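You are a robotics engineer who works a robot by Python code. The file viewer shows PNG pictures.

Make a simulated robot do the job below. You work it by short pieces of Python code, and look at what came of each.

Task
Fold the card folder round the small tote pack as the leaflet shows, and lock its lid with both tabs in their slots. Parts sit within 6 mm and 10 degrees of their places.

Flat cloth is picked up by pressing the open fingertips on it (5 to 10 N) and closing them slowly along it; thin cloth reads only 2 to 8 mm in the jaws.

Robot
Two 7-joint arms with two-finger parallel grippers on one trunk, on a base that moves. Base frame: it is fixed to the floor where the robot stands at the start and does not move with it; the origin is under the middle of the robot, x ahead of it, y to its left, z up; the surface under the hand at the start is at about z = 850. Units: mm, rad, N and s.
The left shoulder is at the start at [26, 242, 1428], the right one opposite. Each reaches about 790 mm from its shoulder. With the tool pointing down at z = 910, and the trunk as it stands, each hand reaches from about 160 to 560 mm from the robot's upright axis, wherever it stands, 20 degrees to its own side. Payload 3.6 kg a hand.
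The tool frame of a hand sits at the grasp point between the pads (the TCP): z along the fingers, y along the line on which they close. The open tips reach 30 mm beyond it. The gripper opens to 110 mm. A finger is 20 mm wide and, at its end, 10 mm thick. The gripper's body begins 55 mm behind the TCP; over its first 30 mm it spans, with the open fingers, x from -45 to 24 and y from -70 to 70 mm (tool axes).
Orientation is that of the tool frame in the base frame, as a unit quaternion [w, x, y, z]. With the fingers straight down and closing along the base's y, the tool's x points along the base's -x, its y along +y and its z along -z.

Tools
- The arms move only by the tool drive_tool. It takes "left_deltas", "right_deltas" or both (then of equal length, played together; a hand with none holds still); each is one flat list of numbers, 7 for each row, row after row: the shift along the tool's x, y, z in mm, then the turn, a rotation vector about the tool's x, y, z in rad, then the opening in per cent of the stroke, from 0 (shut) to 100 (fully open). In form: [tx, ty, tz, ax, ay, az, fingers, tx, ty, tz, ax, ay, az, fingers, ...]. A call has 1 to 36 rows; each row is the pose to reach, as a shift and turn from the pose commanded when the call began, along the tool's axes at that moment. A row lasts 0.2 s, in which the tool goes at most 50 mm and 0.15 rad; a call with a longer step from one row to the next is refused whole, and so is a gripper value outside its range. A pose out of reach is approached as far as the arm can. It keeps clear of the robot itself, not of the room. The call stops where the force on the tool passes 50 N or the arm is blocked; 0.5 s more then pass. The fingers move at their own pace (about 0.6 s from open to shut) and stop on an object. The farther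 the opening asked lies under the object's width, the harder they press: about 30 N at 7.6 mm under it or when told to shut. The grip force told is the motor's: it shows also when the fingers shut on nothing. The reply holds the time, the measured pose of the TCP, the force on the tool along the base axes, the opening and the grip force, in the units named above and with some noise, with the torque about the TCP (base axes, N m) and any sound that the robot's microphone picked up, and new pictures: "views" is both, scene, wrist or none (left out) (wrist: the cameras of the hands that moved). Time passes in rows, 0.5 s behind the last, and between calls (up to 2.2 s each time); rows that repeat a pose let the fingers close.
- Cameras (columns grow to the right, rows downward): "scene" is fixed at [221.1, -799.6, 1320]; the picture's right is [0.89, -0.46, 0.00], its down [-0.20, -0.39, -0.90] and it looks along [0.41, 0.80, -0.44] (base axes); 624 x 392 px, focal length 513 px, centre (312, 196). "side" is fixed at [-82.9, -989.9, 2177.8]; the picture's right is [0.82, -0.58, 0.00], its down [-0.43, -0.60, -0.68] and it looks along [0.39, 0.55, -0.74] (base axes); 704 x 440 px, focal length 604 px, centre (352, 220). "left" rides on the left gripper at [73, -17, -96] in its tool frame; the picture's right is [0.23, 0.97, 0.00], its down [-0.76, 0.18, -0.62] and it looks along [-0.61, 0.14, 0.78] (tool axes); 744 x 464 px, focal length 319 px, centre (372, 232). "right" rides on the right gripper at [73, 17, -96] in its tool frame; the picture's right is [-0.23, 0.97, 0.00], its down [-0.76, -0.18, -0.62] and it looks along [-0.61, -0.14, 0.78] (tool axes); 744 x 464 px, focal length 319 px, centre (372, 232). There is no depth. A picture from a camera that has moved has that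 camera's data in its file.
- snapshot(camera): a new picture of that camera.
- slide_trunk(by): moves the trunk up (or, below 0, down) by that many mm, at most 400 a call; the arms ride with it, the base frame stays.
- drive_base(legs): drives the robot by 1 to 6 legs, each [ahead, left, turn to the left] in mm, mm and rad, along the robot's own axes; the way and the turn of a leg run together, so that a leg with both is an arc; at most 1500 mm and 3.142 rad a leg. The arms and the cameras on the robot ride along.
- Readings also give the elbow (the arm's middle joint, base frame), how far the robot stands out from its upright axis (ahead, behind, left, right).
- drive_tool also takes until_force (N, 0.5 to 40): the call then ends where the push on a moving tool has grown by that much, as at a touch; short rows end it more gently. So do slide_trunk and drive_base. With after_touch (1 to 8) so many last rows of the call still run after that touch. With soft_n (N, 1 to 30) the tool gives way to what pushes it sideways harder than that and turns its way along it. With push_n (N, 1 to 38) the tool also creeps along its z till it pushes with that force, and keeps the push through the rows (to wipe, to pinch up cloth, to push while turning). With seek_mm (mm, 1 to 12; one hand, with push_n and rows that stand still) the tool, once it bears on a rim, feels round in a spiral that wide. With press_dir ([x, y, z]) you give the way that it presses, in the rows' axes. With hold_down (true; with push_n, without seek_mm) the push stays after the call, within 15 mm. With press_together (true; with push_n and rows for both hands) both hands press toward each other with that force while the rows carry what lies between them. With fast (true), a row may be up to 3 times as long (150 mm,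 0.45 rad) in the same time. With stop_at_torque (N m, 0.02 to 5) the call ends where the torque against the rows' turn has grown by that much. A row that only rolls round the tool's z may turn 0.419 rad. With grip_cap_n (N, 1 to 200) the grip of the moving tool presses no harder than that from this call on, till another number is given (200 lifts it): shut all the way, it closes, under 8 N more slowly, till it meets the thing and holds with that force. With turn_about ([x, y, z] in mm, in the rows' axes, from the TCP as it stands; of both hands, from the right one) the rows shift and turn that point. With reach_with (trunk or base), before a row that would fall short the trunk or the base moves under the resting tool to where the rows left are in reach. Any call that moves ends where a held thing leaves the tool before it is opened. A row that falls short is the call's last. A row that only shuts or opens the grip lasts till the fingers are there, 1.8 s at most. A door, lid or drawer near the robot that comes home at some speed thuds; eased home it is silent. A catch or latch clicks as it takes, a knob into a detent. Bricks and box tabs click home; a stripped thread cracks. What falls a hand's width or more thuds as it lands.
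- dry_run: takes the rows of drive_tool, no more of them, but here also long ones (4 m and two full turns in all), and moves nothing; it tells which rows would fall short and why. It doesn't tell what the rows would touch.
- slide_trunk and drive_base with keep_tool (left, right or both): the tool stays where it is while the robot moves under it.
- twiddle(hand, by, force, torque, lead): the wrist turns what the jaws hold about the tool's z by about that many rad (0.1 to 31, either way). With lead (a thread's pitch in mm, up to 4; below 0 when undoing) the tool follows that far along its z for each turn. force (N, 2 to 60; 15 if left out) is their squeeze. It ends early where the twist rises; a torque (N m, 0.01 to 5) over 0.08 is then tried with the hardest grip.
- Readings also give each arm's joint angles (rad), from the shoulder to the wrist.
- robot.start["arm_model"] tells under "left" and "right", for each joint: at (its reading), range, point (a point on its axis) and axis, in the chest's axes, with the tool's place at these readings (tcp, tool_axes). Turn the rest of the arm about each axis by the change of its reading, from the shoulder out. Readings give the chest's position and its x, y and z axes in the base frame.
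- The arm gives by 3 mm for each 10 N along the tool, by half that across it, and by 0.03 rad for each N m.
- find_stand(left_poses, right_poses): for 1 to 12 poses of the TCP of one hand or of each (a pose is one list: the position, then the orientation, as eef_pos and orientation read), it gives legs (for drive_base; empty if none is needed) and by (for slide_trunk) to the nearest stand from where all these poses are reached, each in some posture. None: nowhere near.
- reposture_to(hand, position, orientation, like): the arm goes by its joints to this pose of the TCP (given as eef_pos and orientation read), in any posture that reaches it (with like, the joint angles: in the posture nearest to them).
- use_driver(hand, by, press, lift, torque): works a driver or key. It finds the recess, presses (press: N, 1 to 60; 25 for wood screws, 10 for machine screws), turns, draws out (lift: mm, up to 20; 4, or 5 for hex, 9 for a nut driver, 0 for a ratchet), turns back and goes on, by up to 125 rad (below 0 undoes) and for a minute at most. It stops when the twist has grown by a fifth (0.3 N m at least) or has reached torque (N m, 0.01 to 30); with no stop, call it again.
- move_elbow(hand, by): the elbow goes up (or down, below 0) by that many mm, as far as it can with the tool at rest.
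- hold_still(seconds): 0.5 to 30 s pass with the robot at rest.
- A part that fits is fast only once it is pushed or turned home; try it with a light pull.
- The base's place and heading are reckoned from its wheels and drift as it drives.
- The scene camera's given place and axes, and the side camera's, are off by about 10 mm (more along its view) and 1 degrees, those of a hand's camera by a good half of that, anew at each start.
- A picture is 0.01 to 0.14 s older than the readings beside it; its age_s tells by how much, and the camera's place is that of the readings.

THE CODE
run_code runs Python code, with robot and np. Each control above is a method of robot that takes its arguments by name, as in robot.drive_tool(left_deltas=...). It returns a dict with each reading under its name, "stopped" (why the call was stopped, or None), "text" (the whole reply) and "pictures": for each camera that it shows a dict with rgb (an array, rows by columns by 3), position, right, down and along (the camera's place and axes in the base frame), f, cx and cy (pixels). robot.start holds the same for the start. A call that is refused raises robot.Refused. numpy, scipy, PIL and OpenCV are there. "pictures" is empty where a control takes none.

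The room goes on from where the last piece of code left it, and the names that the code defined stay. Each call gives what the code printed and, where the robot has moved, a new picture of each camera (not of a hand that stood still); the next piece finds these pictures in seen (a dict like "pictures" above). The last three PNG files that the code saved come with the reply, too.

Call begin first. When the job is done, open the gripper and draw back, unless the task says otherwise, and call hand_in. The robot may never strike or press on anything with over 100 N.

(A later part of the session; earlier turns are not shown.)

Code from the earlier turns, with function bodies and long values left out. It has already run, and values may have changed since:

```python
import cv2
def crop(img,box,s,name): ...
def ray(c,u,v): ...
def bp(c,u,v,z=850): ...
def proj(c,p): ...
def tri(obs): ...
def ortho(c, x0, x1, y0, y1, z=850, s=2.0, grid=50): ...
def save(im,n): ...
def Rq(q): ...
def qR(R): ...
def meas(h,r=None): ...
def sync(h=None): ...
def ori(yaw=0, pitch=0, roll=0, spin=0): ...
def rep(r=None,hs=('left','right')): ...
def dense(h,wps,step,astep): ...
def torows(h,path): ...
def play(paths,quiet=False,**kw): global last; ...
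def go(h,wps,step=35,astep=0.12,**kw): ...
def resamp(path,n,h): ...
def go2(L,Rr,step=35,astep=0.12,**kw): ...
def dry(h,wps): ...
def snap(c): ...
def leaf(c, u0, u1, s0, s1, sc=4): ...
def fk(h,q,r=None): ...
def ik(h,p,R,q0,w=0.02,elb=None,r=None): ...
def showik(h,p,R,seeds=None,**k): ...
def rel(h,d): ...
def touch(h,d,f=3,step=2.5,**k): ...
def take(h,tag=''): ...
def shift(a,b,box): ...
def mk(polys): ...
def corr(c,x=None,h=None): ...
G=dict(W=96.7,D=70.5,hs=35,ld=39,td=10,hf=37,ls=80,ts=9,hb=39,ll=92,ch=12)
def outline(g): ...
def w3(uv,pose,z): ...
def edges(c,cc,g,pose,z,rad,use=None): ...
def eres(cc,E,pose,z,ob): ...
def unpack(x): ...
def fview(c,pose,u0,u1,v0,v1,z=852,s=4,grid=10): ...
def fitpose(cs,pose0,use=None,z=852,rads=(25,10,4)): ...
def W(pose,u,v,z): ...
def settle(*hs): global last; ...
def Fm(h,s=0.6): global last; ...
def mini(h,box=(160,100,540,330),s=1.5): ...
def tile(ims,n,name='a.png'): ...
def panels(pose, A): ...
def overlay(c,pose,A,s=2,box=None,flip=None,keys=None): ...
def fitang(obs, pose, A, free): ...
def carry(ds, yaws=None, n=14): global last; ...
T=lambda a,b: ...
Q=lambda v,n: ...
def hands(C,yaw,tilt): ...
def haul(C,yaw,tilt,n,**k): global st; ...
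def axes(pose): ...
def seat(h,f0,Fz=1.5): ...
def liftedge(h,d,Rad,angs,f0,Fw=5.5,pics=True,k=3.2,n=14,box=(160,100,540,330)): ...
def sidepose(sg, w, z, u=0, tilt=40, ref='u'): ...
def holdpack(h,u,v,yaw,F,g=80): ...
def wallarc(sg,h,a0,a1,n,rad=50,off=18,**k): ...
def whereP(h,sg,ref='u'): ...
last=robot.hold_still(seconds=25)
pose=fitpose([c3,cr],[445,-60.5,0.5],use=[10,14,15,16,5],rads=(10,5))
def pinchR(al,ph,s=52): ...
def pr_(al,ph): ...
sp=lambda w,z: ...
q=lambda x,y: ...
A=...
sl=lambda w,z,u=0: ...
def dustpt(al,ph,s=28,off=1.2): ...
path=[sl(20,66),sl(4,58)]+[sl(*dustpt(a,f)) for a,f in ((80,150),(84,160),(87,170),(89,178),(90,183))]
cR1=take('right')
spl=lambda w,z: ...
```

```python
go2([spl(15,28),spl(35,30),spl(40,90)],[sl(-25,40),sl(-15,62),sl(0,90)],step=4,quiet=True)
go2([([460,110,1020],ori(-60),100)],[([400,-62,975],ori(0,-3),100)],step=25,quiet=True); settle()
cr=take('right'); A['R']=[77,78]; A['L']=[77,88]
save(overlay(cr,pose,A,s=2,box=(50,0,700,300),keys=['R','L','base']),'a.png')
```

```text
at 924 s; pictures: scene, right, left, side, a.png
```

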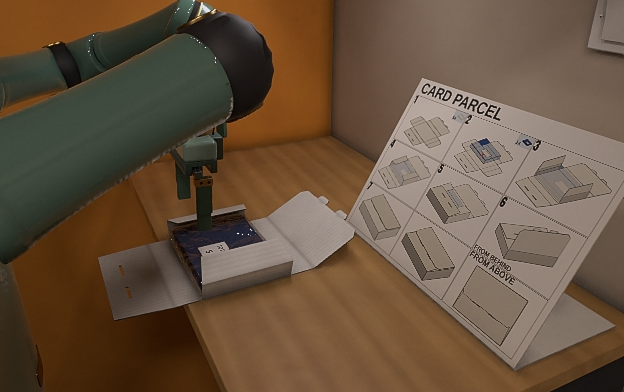

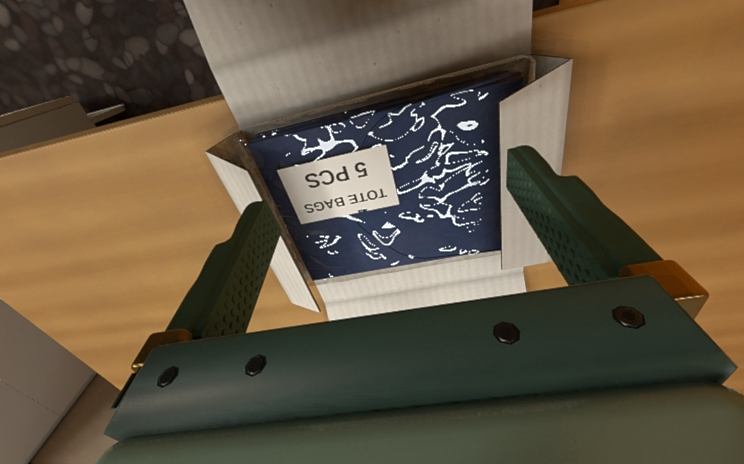

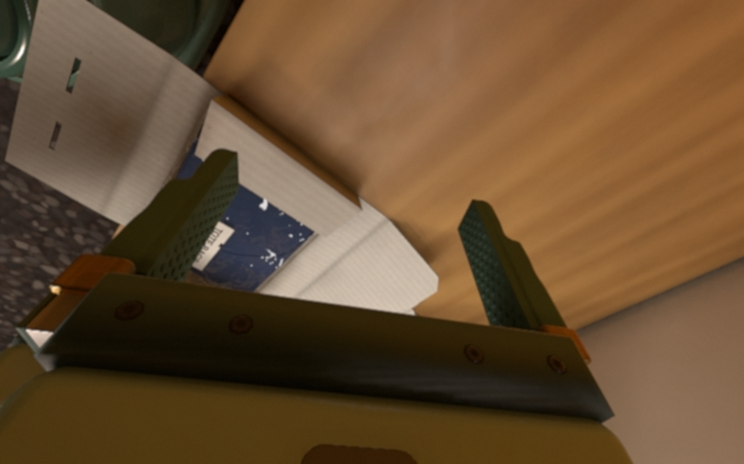

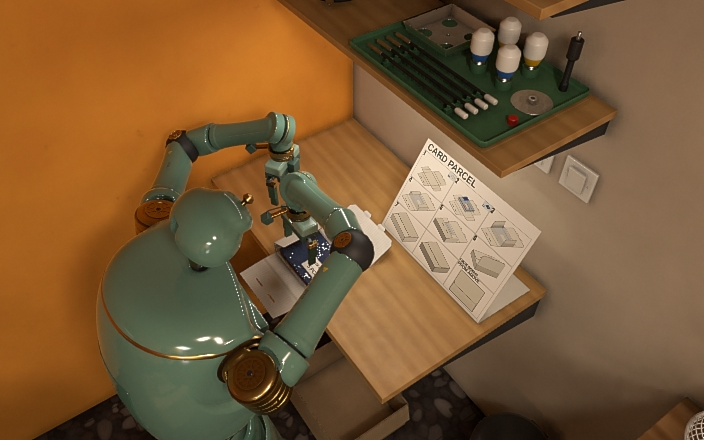

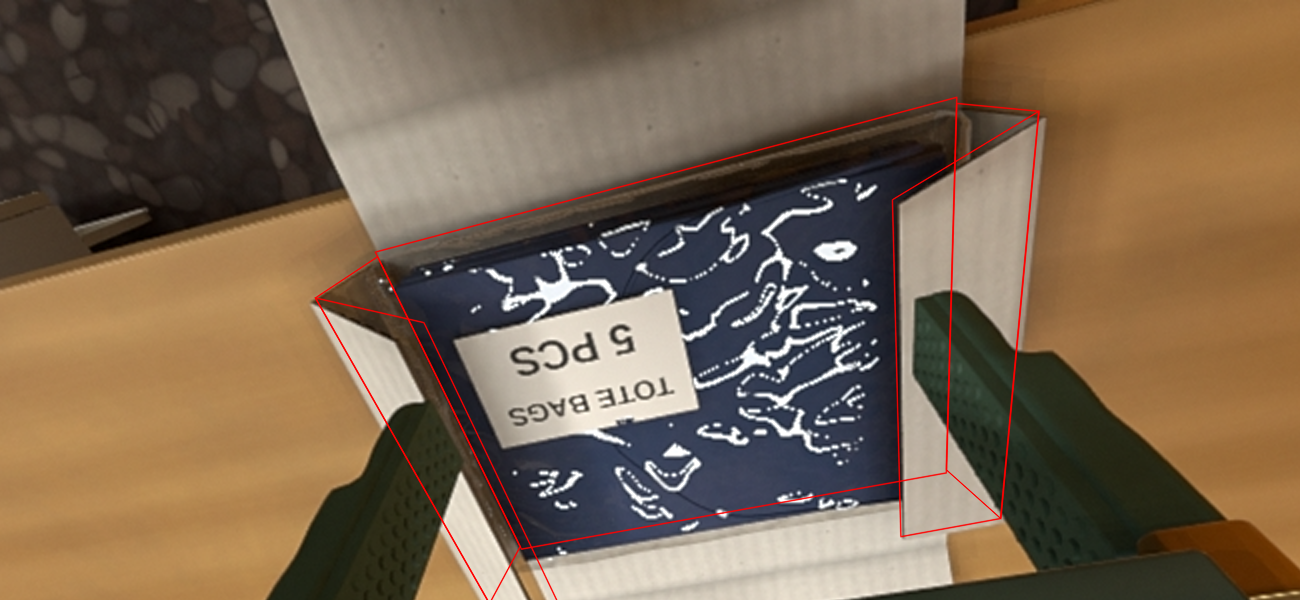

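```python
po_,A=fitang([(cr,'R1',0,206,151.5),(cr,'R1',1,247.5,170.5),(cr,'R1',2,319.5,312),(cr,'R0',0,239,129),(cr,'L1',0,572.5,59),(cr,'L1',1,499.5,101.5),(cr,'L1',2,501.5,268.5),(cr,'L0',0,531,54)],pose,A,[('R',0),('R',1),('L',0),('L',1),('p',0),('p',1),('p',2)])
Pn=panels(po_,A); print(Pn['R1'][1]-W(po_,0,0,851),Pn['L1'][1]-W(po_,0,0,851))
save(fview(cr,po_,-90,90,-110,110,z=880,s=4),'a.png')
```

```text
fit {('R', 0): 71.4, ('R', 1): 71.0, ('L', 0): 75.4, ('L', 1): 90.6, ('p', 0): 446.4, ('p', 1): -58.4, ('p', 2): 0.6} res [-0.3 -1.1 -0.   0.1  0.2  0.1  1.6  0.2  0.3 -0.7 -0.4  0.2  0.1  0.3 -1.1  0.5]
[-61.1 -77.3  59.4] [-62.7  66.1  44.6]
at 924 s; pictures: a.png
```

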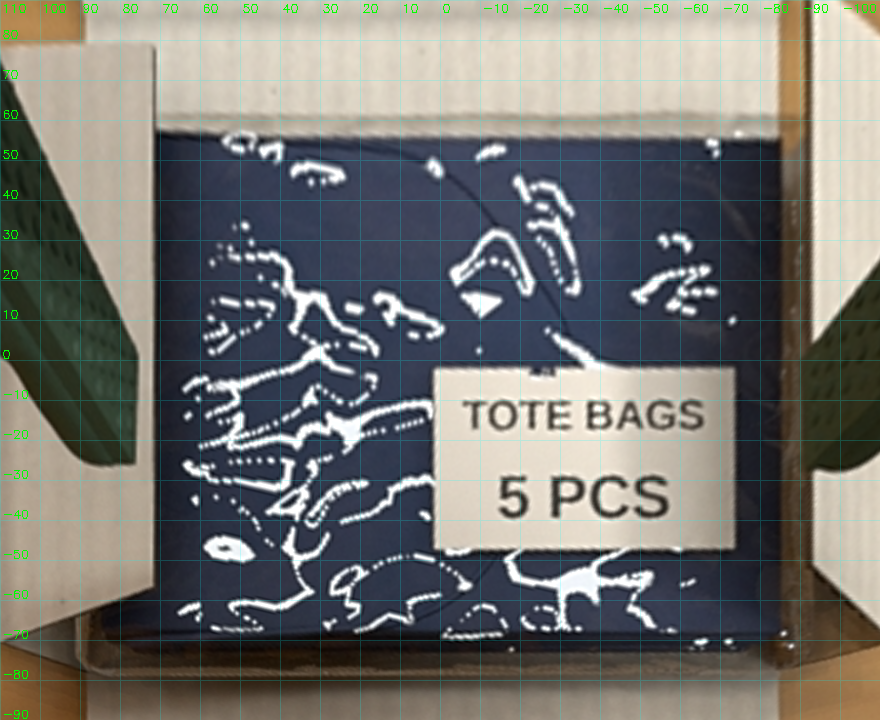

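```python
go('right',[([445,-140,1000],ori(90.5,-5),100)],quiet=True); settle()
cr=take('right'); pose=fitpose([cr],pose,use=[14,15,16,17,7],rads=(8,4),z=850.5)
save(np.hstack([fview(cr,pose,-90,90,-110,110,z=879.5,s=3.5)]),'a.png')
save(overlay(cr,pose,A,s=2,box=(50,0,744,330)),'b.png')
```

```text
pose [445.07, -59.27, 0.61] n [46] med res 0.03
at 927 s; pictures: scene, right, side, a.png, b.png
```

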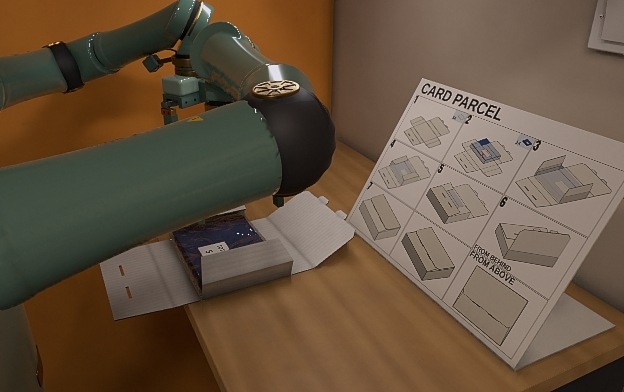

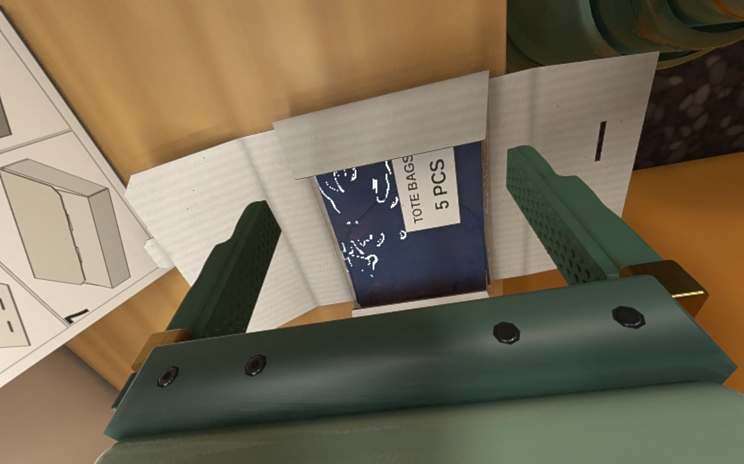

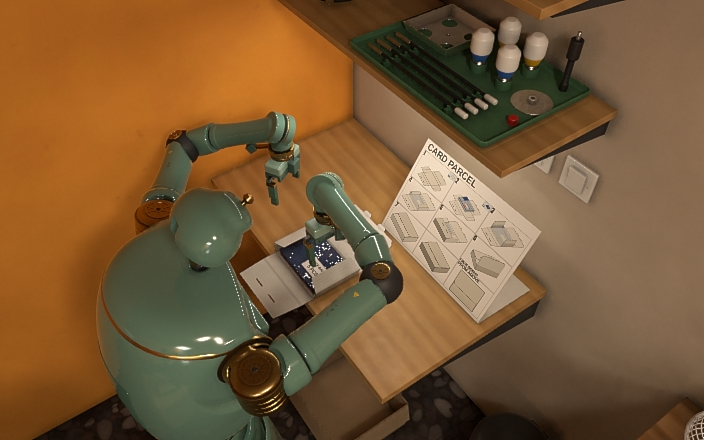

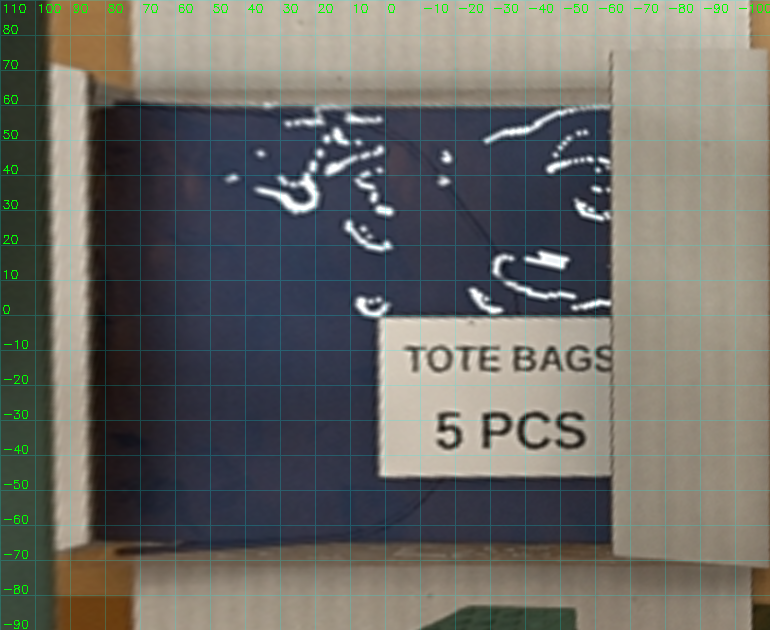

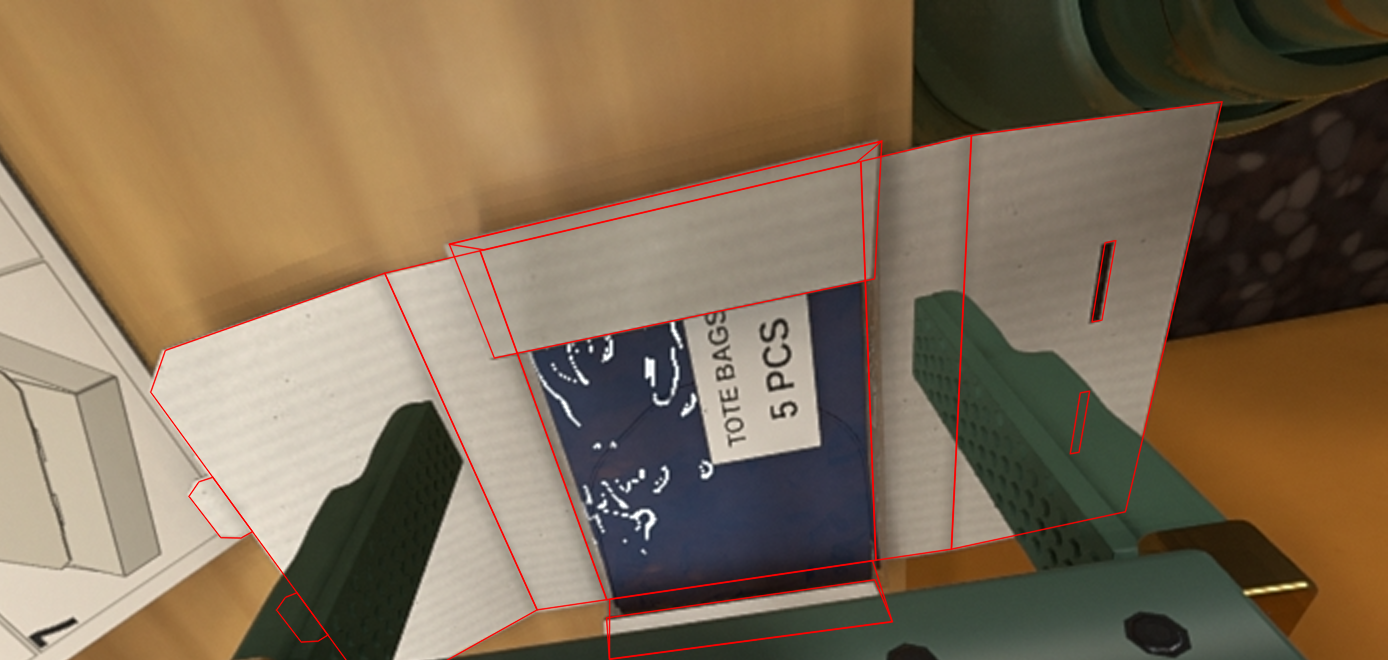

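```python
udir,vdir=axes(pose)
def rP(v,z,u=0,tilt=30,ref='u'): return sidepose(-1,-v-G['W'],z,u,tilt,ref)
go('left',[(*spl(35,90),0),spl(32,30)],step=20,quiet=True); settle('left')
go('left',[spl(15,28),spl(5,29)],step=2,quiet=True); whereP('left',1)
go('right',[(*rP(45,90),0),rP(50,55)],step=20,quiet=True); settle('right')
go('right',[rP(55,42)],step=2); whereP('right',-1)
ims=[mini('right',box=(130,120,610,400),s=1)]
for pts_ in ([(63,41.5),(67,42.5)],[(71,46),(76,51)],[(80,55),(83,57)]):
    go('right',[rP(*a) for a in pts_],step=1.5); ims.append(mini('right',box=(130,120,610,400),s=1))
tile(ims,2)
```

```text
w 6.0 z 28.1
t 937.9 stopped: None stands [504.0, 272.0, 585.0, 298.0]
  right p [446.5 -28.1 914.1] F [ 0.2 -1.3  0.4] T [0.0, 0.01, 0.0] w 0.2 23.8 elb [ 374.1 -398.3 1023.4] j [1.35, -0.06, -1.28, 1.46, 1.66, -1.54, 0.27]
w -153.7 z 42.8
t 940.0 stopped: None stands [504.0, 272.0, 585.0, 300.0]
  right p [445.4 -15.6 914.7] F [ 1.3 -0.5 -0.1] T [0.02, 0.01, -0.02] w 0.2 23.1 elb [ 375.3 -386.6 1026.4] j [1.36, -0.1, -1.28, 1.42, 1.65, -1.53, 0.26]
t 942.2 stopped: None stands [505.0, 272.0, 585.0, 301.0]
  right p [446.4  -8.2 923.6] F [ 0.4 -0.8 -0.2] T [-0.01, 0.04, 0.02] w 0.2 23.5 elb [ 372.2 -377.5 1031.2] j [1.38, -0.13, -1.28, 1.39, 1.66, -1.54, 0.27]
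t 943.8 stopped: None stands [505.0, 272.0, 585.0, 302.0]
  right p [446.1  -0.5 927.9] F [-0.6  0.1 -0.3] T [0.0, 0.04, 0.02] w 0.2 23.9 elb [ 374.  -372.5 1036.3] j [1.39, -0.15, -1.28, 1.36, 1.67, -1.54, 0.27]
at 944 s; pictures: scene, right, left, side, a.png
```

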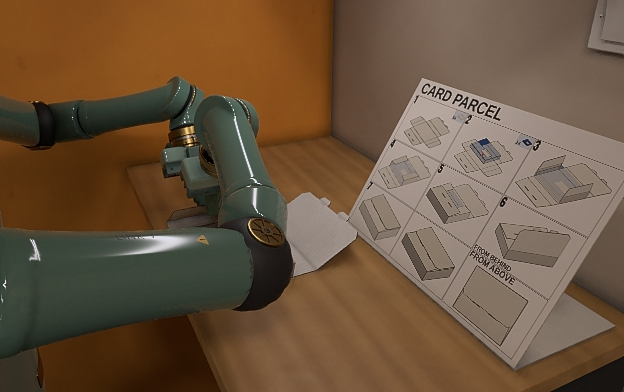

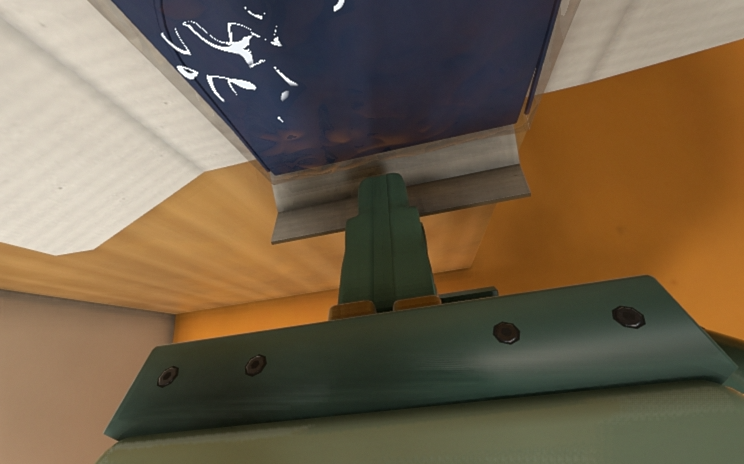

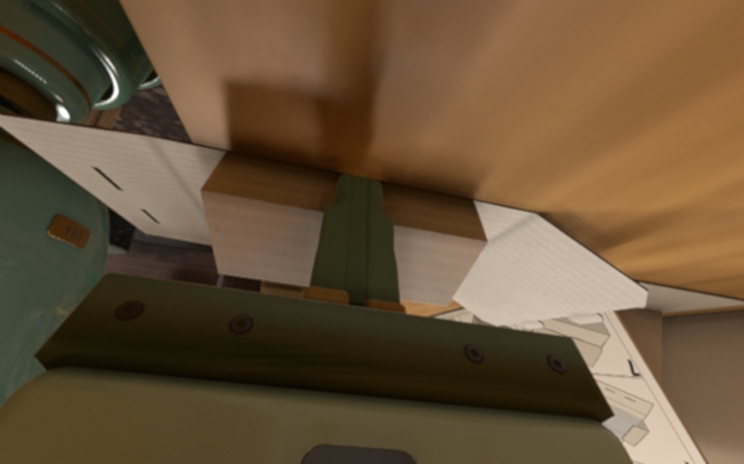

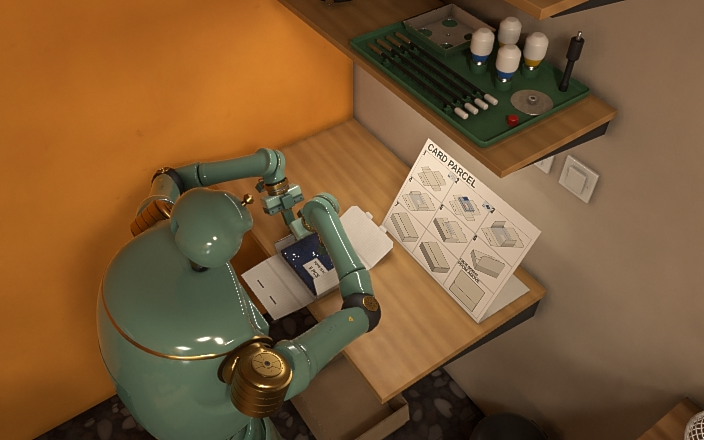

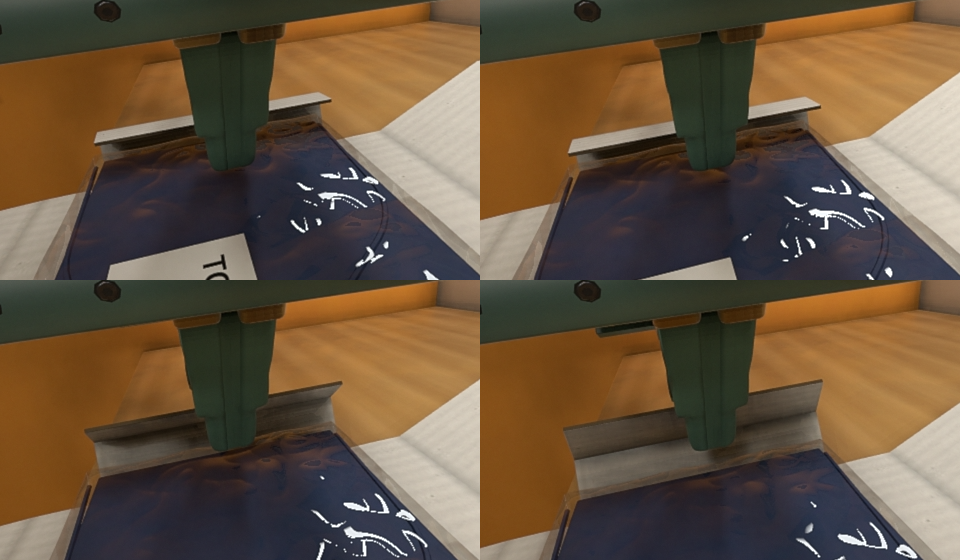

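```python
go('right',[rP(70,52),rP(55,50),rP(45,60),rP(45,100)],step=4,quiet=True)
go('left',[spl(15,28),spl(35,30),spl(40,90)],step=5,quiet=True)
go2([([460,110,1020],ori(-60),100)],[([400,-62,975],ori(0,-3),100)],step=25,quiet=True); settle()
cr=take('right')
save(overlay(cr,pose,A,s=2,box=(50,0,700,330),keys=['R','L','base']),'a.png')
```

```text
at 957 s; pictures: scene, right, left, side, a.png
```

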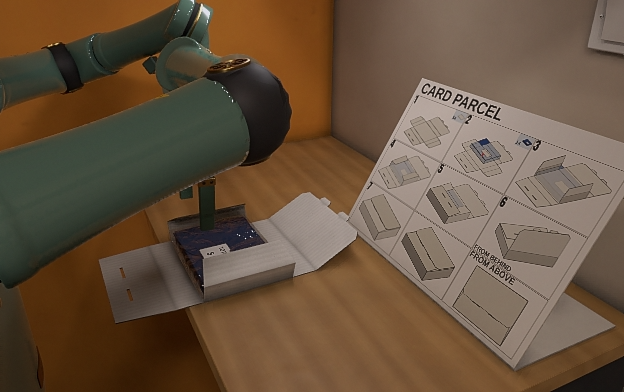

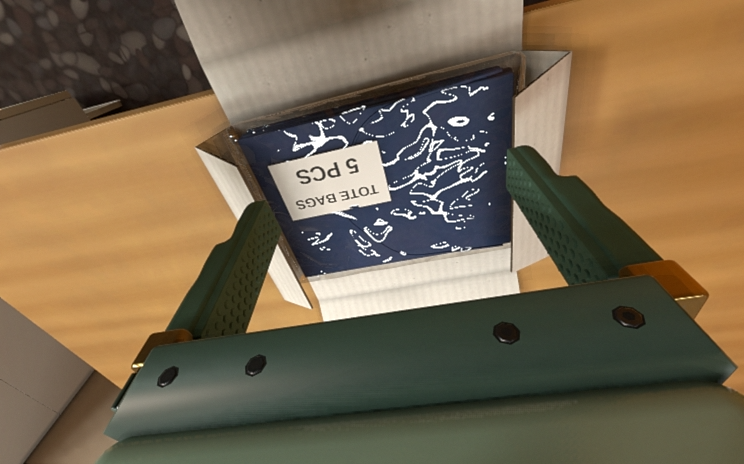

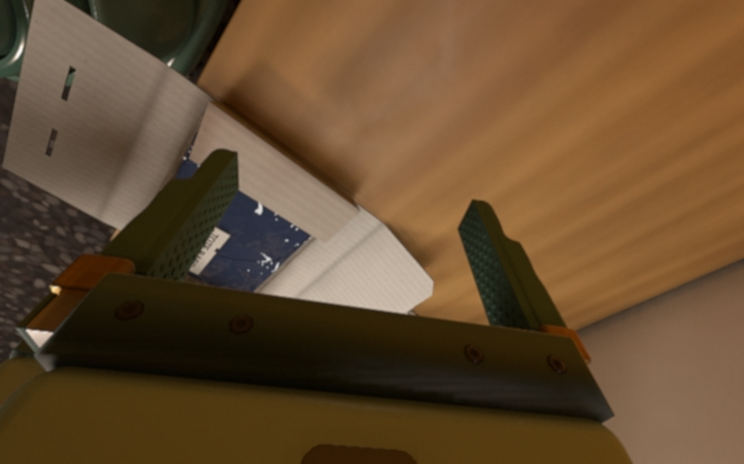

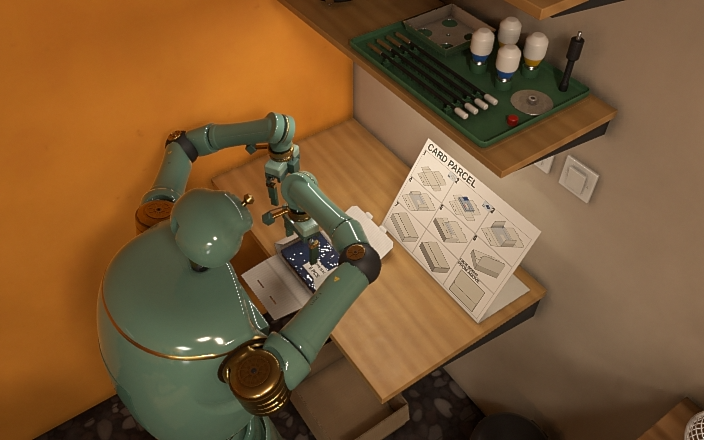

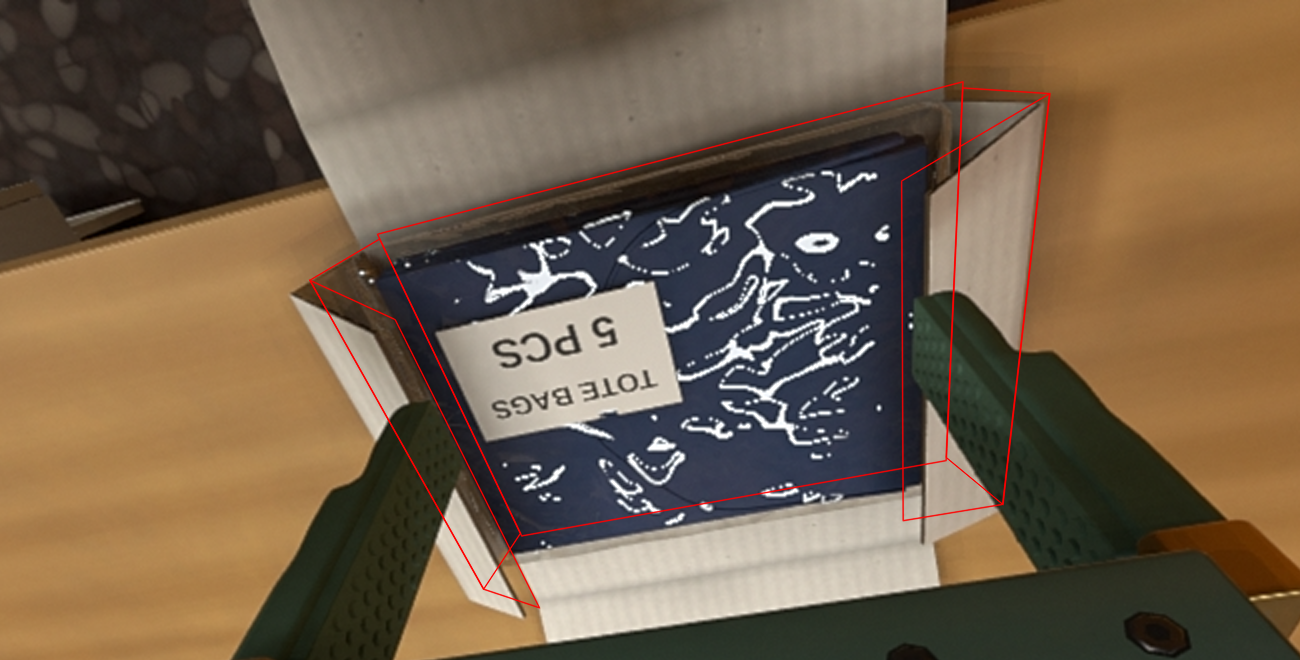

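```python
q=lambda x,y:(50+x/2,y/2)
po_,A=fitang([(cr,'R1',0,*q(290,294)),(cr,'R1',1,*q(376,334)),(cr,'R1',2,*q(524,617)),(cr,'R1',3,*q(470,600)),(cr,'R0',0,*q(357,251)),(cr,'L1',0,*q(1043,102)),(cr,'L1',1,*q(928,192)),(cr,'L1',2,*q(923,544)),(cr,'L0',0,*q(946,100))],pose,A,[('R',0),('R',1),('L',0),('L',1),('p',0),('p',1),('p',2)])
```

```text
fit {('R', 0): 70.1, ('R', 1): 72.1, ('L', 0): 65.2, ('L', 1): 83.4, ('p', 0): 447.4, ('p', 1): -66.0, ('p', 2): 0.8} res [ 1.4 -0.5 -0.9 -0.4 -0.2 -1.3  0.3 -2.4  4.2 -0.2 -1.2 -0.1  0.6  1.   0.2 -1.9 -3.5  0.5]
at 957 s; pictures: none, as the robot has not moved
```

```python
pose=np.array([446.3,-66.3,0.7]); udir,vdir=axes(pose)
go('right',[(W(pose,0,-15,975),ori(90.5),80)],quiet=True); settle('right')
holdpack('right',0,-15,90.7,15)
go('left',[(*spl(35,90),0),spl(34,27)],step=20,quiet=True); settle('left')
go('left',[spl(18,26),spl(8,28),spl(1,29)],step=2,quiet=True)
for w in (-1,-3,-4.5,-6,-7.5,-9):
    go('left',[spl(w,29)],step=0.8,quiet=True); F=Fm('left',1); print(w,F,end=' '); whereP('left',1)
    if F[1]>6: break
for i in range(3): print(Fm('left',30))
go('left',[spl(15,28),spl(35,30),spl(55,45)],step=4,quiet=True); settle('left'); cl=take('left'); A['L']=[76,83]
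save(overlay(cl,pose,A,s=3,box=(130,100,600,300),keys=['L']),'a.png')
```

```text
resync right miss [0.2 0.1 0.1] 0.0
t 965.6 stopped: None stands [527.0, 272.0, 577.0, 304.0]
  right p [447.4 -81.  909.7] F [ 0.8  1.5 13.5] T [-0.05, 0.07, -0.02] w 87.9 0.1 elb [ 379.3 -363.1 1066.3] j [1.49, -0.18, -1.38, 1.3, 1.98, -2.14, 0.58]
-1 [0.4 0.6 0.1] w 1.1 z 29.9
-3 [0.7 0.7 0.2] w -2.6 z 28.5
-4.5 [0.2 0.6 0.2] w -2.2 z 28.6
-6 [-0.6  5.7  0.6] w -3.1 z 30.1
-7.5 [-0.4  9.3  1. ] w -3.5 z 28.4
[-0.2  9.2  2.1]
[0.1 6.6 1.2]
[-0.2  8.1  1. ]
at 1077 s; pictures: scene, right, left, side, a.png
```

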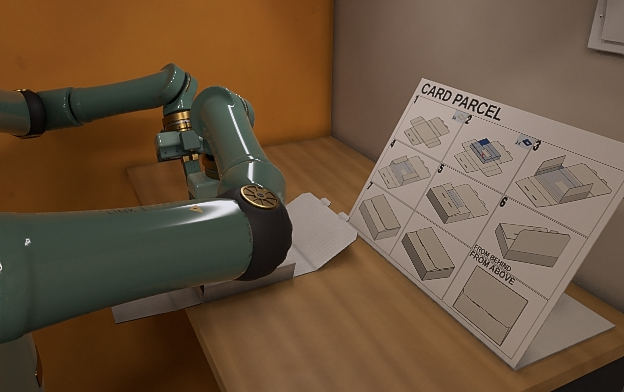

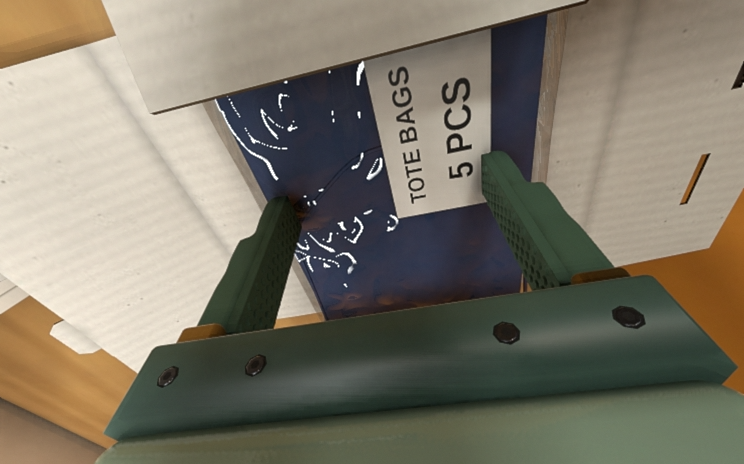

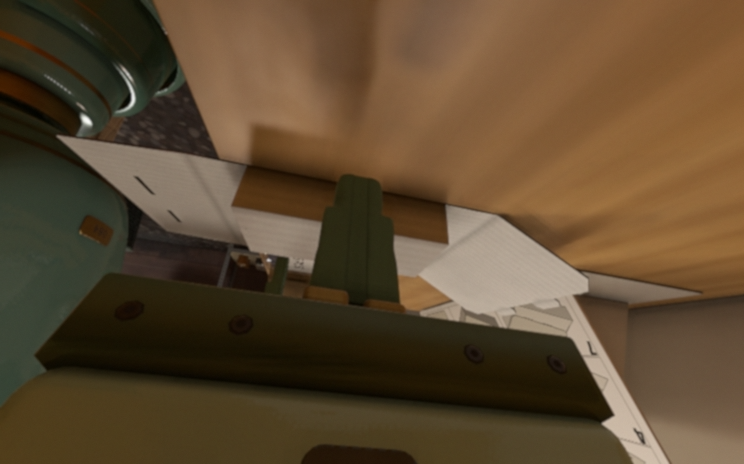

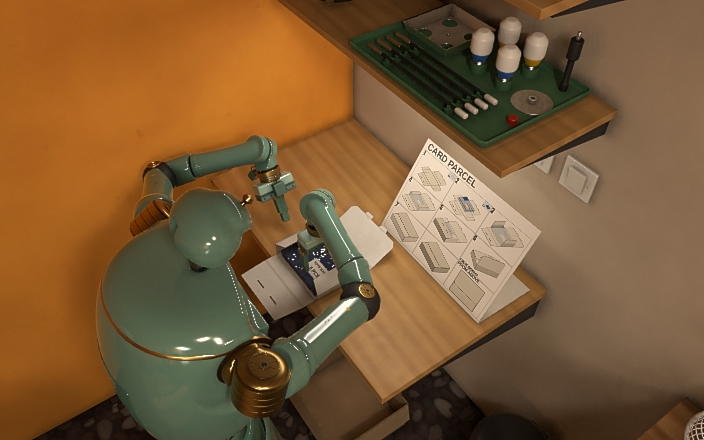

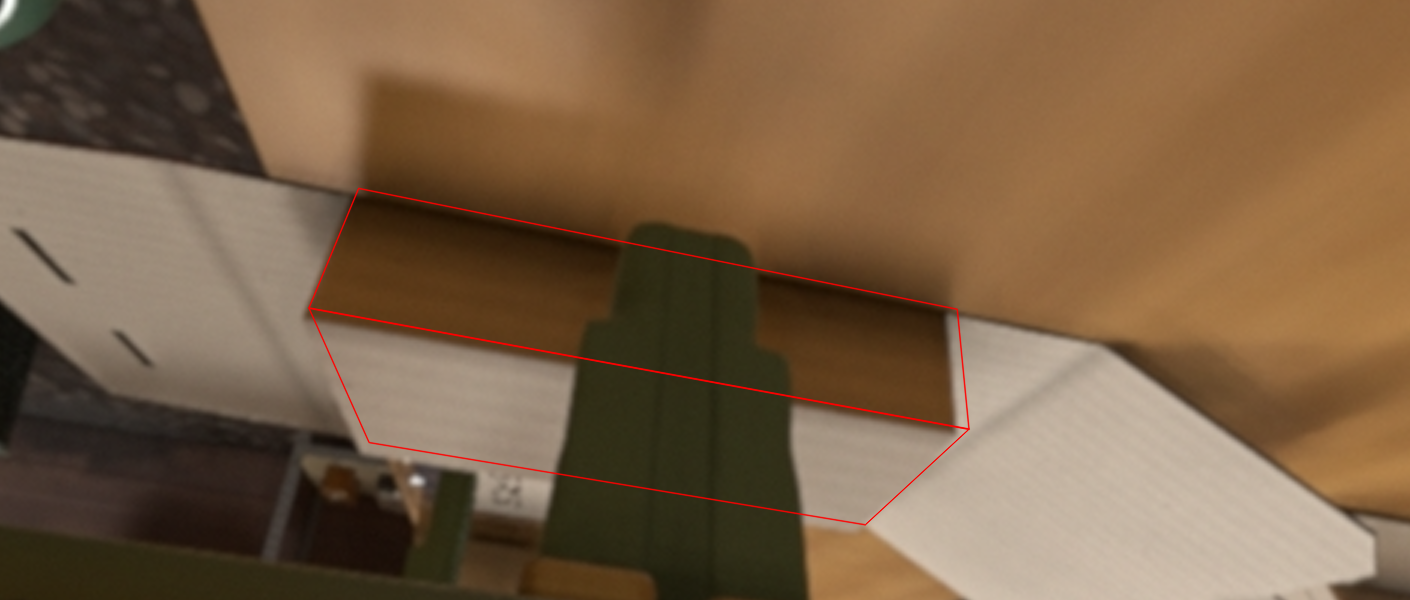

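```python
A['L']=[76,81]; A['R']=[71,71]
def lP(u,v,z,tilt=40,ref='u'): return sidepose(1,v-G['W'],z,u,tilt,ref)
wps=[lP(-60,150,80),lP(-150,125,40),lP(-150,115,-24),lP(-150,76,-24),lP(-138,76,20),lP(-100,74,52),lP(-60,70,70)]
dry('left',wps)
q=last['left_joint angles']
for p,R in wps:
    q,e,ea,el=ik('left',p,R,q); print(p,np.round(q,2).tolist(),round(e,1),el)
```

```text
every row is in reach
[384.1 109.9 947.1] [0.55, 1.52, -0.5, 2.06, 2.51, -1.38, -0.82] 0.0 [ 119.2  347.8 1122.2]
[294.5  83.8 907.1] [0.56, 1.81, -0.87, 2.36, 2.4, -0.87, -1.15] 0.0 [  83.7  345.5 1195.5]
[294.6  73.8 843.1] [0.48, 1.63, -0.94, 2.29, 2.16, -0.78, -1.11] 0.0 [ 102.1  349.8 1142.2]
[295.1  34.8 843.1] [0.5, 1.52, -0.93, 2.35, 1.93, -0.82, -0.84] 0.0 [ 112.9  347.5 1110.3]
[307.1  35.  887.1] [0.59, 1.57, -0.85, 2.4, 2.07, -0.92, -0.77] 0.0 [ 110.9  348.9 1127.8]
[345.1  33.4 919.1] [0.72, 1.47, -0.78, 2.32, 2.19, -1.14, -0.63] 0.0 [ 129.   345.2 1106.3]
[385.1  29.9 937.1] [0.86, 1.33, -0.78, 2.2, 2.25, -1.32, -0.52] 0.0 [ 159.5  335.1 1079.9]
at 1077 s; pictures: scene, side
```

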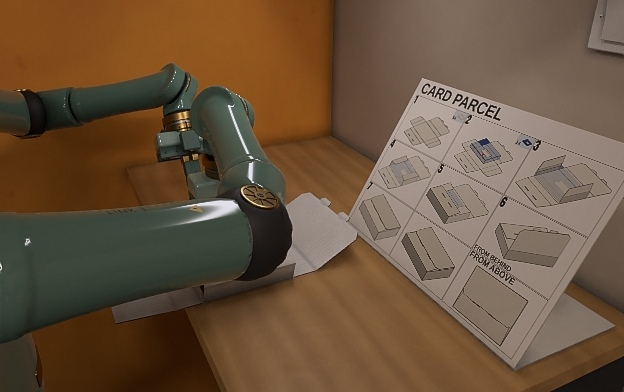

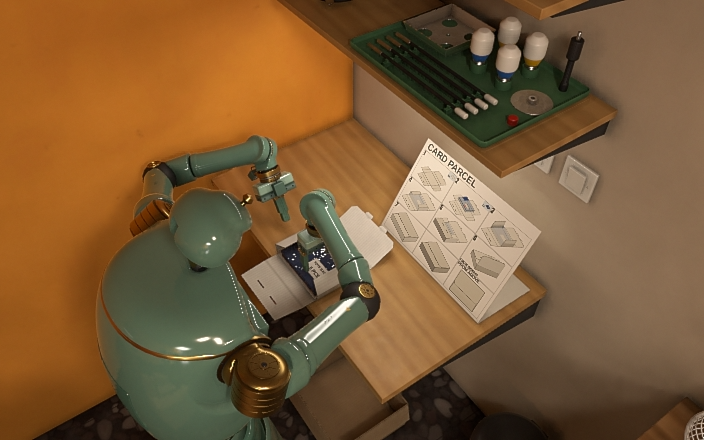

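```python
sync('right'); go('right',[(rel('right',[0,0,55]),),(*sl(10,90,45),0)],step=20,quiet=True); settle('right')
go('right',[sl(10,66,45),sl(0,58,45)]+[sl(*dustpt(a,f),45) for a,f in ((80,155),(85,165),(88,175),(90,183))],step=3,quiet=True)
go('right',[sl(-28,27,45)],step=0.8,until_force=6,quiet=True)
go('right',[(rel('right',[0,0,-4]),)],step=0.8); whereP('right',-1,'l')
go('left',[lP(-20,150,70),lP(-70,140,65),lP(-150,122,40),lP(-150,112,0),lP(-150,108,-12)],step=20); settle('left')
go('left',[lP(-150,104,-24),lP(-150,76,-25)],step=6)
```

```text
t 1088.0 stopped: None stands [548.0, 272.0, 595.0, 338.0]
  right p [ 492.1 -143.1  913.9] F [-0.8 -1.5  7.8] T [0.02, 0.05, -0.01] w 0.0 22.7 elb [ 353.3 -472.6  980.2] j [1.16, 0.17, -0.98, 1.61, 1.73, -1.82, 0.15]
w -27.8 z 32.4
t 1091.2 stopped: None stands [548.0, 272.0, 623.0, 338.0]
  left p [295.3  67.2 855. ] F [0.7 0.2 0.1] T [0.03, 0.02, -0.02] w 0.0 21.0 elb [ 109.2  349.6 1156.9] j [0.09, 1.68, -0.55, 2.32, 2.17, -0.74, -1.1]
t 1094.3 stopped: None stands [548.0, 272.0, 621.0, 339.0]
  left p [295.1  33.3 841.9] F [1.  0.3 0.8] T [-0.01, -0.03, -0.01] w 0.0 20.7 elb [ 106.2  348.5 1100.2] j [0.1, 1.49, -0.52, 2.36, 1.91, -0.86, -0.81]
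at 1094 s; pictures: scene, right, left, side
```

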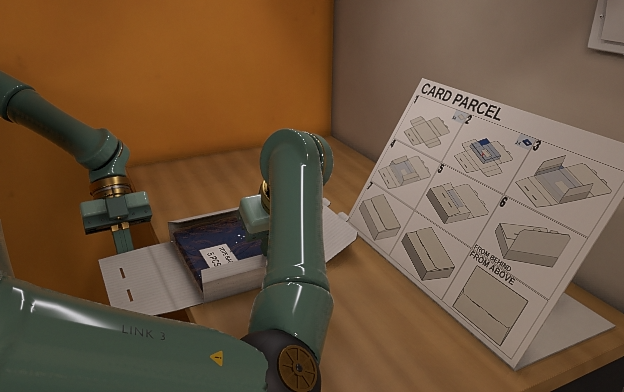

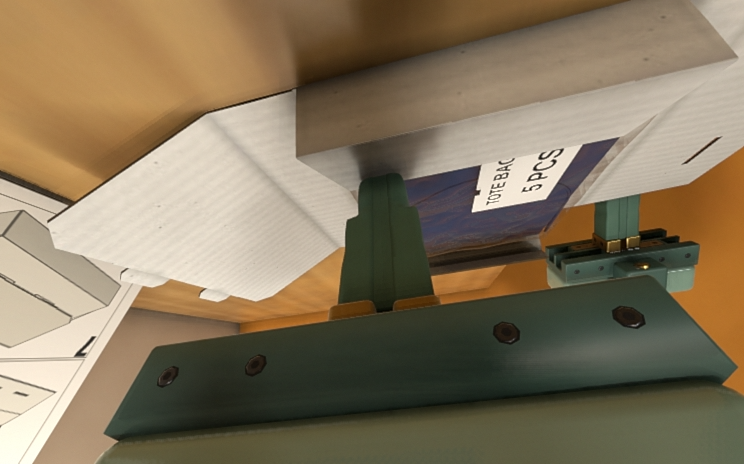

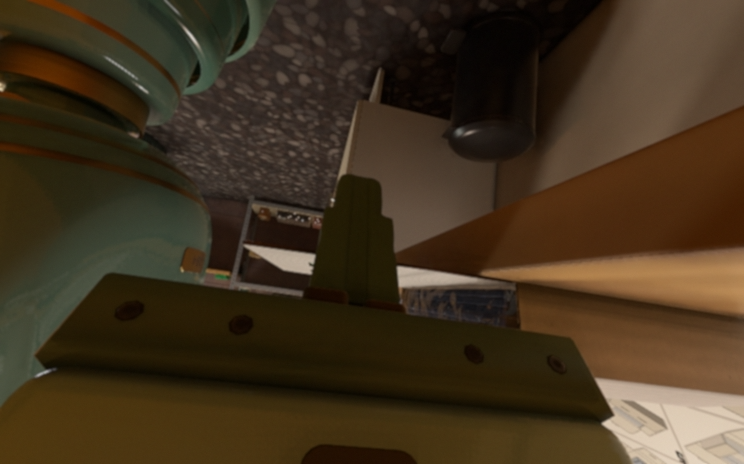

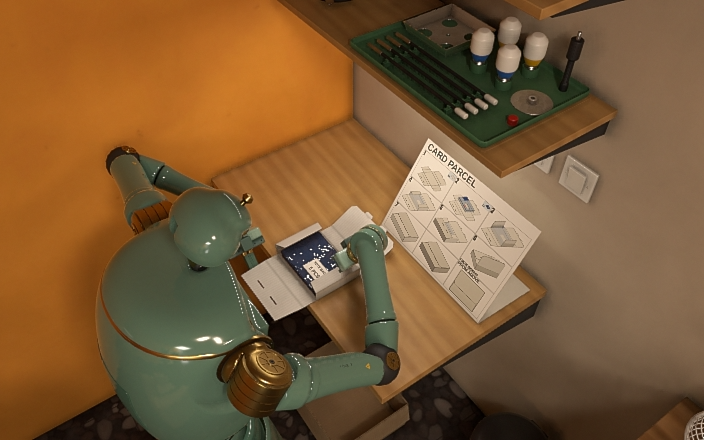

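```python
go('right',[(rel('right',[0,0,-3.5]),)],step=0.8)
def fa(th,r=70): 
    t=np.radians(th); return lP(-73.7-r*np.cos(t)-10,76,r*np.sin(t)-22)
ims=[]
for a,b in ((0,30),(33,60),(63,85)):
    go('left',[fa(t) for t in np.linspace(a,b,10)]); s=snap('scene'); ims.append(cv2.resize(s['rgb'][130:330,60:360],None,fx=2,fy=2,interpolation=cv2.INTER_CUBIC))
tile(ims,2)
```

```text
t 1095.4 stopped: None stands [548.0, 272.0, 620.0, 339.0]
  right p [ 491.3 -144.7  914.5] F [ 0.6 -1.4 13.7] T [0.04, 0.0, -0.01] w 0.0 23.5 elb [ 352.6 -474.3  978.2] j [1.16, 0.17, -0.98, 1.61, 1.72, -1.82, 0.15]
t 1097.7 stopped: None stands [548.0, 272.0, 620.0, 339.0]
  left p [299.1  34.  879.7] F [-1.6  1.6 -0.8] T [0.0, 0.02, 0.05] w 0.0 20.7 elb [ 110.1  348.2 1130.2] j [0.15, 1.58, -0.47, 2.41, 2.03, -0.87, -0.78]
t 1100.0 stopped: None stands [548.0, 272.0, 621.0, 339.0]
  left p [325.2  33.8 907.7] F [-3.1  3.1  0.2] T [-0.03, 0.0, -0.03] w 0.0 21.4 elb [ 114.1  349.4 1107.6] j [0.25, 1.5, -0.39, 2.37, 2.13, -1.07, -0.67]
t 1102.5 stopped: None stands [548.0, 272.0, 617.0, 338.0]
  left p [352.9  34.7 915.8] F [-0.8 -0.1  1.2] T [0.01, 0.0, -0.03] w 0.0 21.2 elb [ 127.   340.1 1070.9] j [0.4, 1.35, -0.41, 2.29, 2.18, -1.29, -0.55]
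at 1102 s; pictures: scene, left, side, a.png
```

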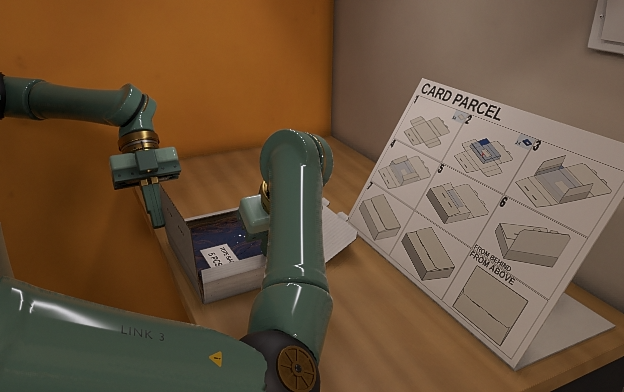

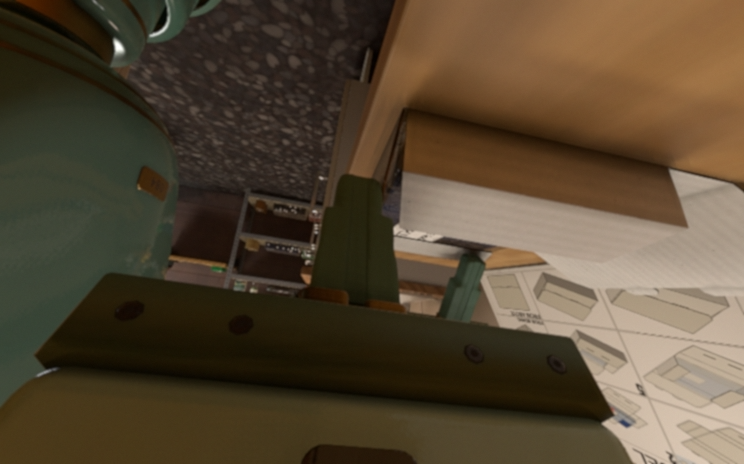

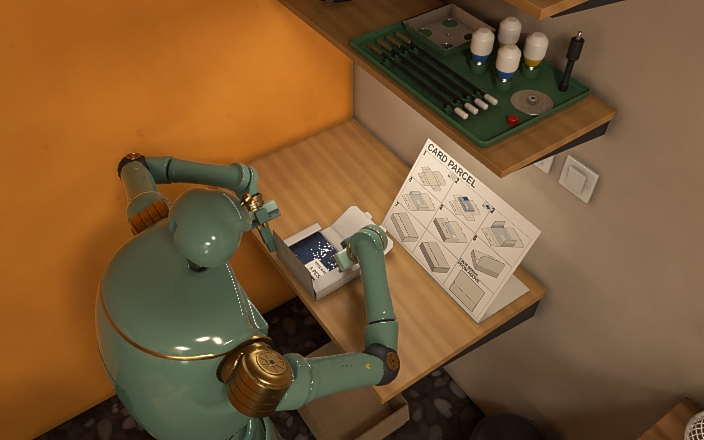

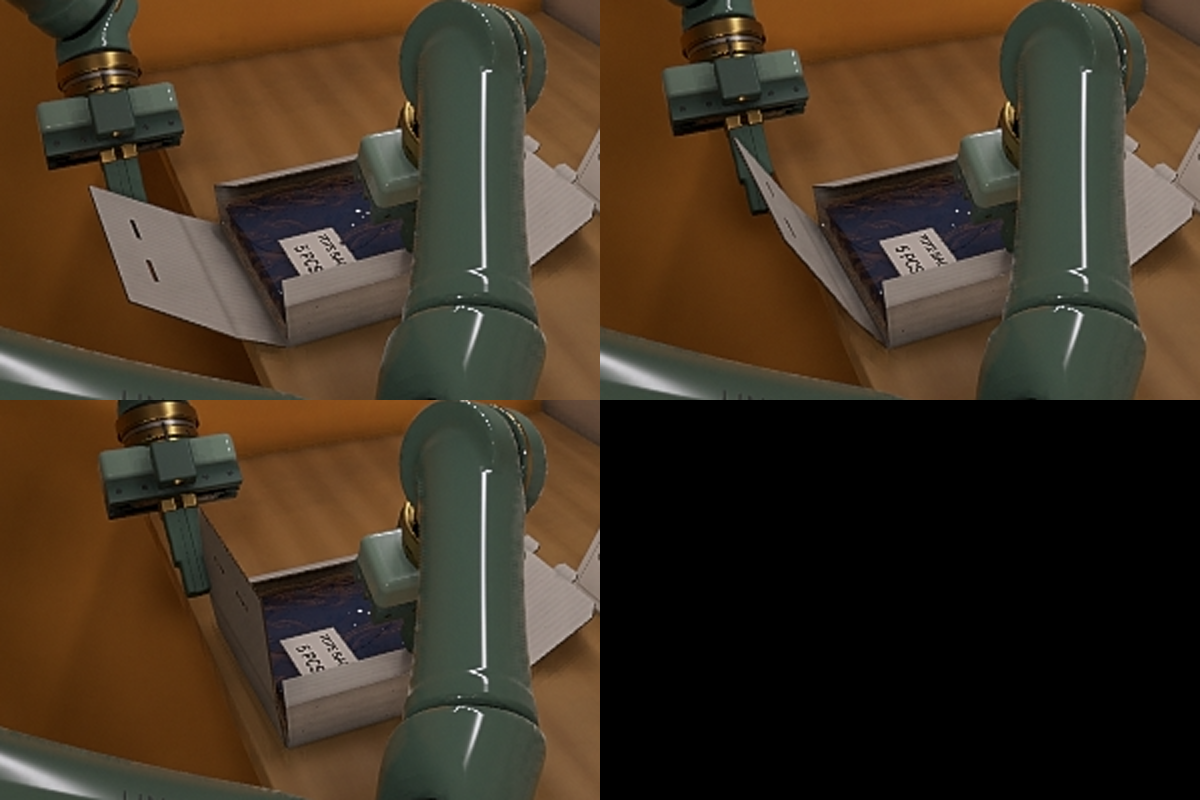

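```python
def fb(g,r=45,v=60):
    t=np.radians(g); return lP(-73.7+r*np.cos(t)-np.sin(t)-10,v,38.3+r*np.sin(t)+np.cos(t),ref='l')
go('left',[lP(-95,76,55),lP(-97,60,80,ref='l')],step=4,quiet=True)
ims=[]
for a,b in ((95,65),(62,40),(37,20)):
    go('left',[fb(t) for t in np.linspace(a,b,10)]); s=snap('scene'); ims.append(cv2.resize(s['rgb'][130:330,60:360],None,fx=2,fy=2,interpolation=cv2.INTER_CUBIC))
    if np.linalg.norm(last['left_wrist_force'])>9: break
tile(ims,2)
```

```text
t 1108.4 stopped: None stands [549.0, 272.0, 602.0, 338.0]
  left p [377.3   3.1 960. ] F [-3.4  1.6  0. ] T [0.03, 0.11, -0.04] w 0.0 21.2 elb [ 173.8  321.9 1042.7] j [0.72, 1.18, -0.51, 2.27, 2.23, -1.52, -0.26]
t 1110.9 stopped: None stands [549.0, 272.0, 595.0, 338.0]
  left p [393.2   4.3 949.4] F [-3.   1.1  1.1] T [0.04, 0.08, 0.0] w 0.0 21.5 elb [ 183.2  310.8 1029.2] j [0.74, 1.13, -0.54, 2.21, 2.21, -1.55, -0.28]
t 1113.3 stopped: None stands [549.0, 272.0, 591.0, 338.0]
  left p [401.9   4.9 938.3] F [-0.4  0.   2.2] T [0.0, -0.02, -0.03] w 0.0 21.4 elb [ 183.9  309.8 1022.7] j [0.72, 1.1, -0.55, 2.17, 2.18, -1.54, -0.31]
at 1113 s; pictures: scene, left, side, a.png
```

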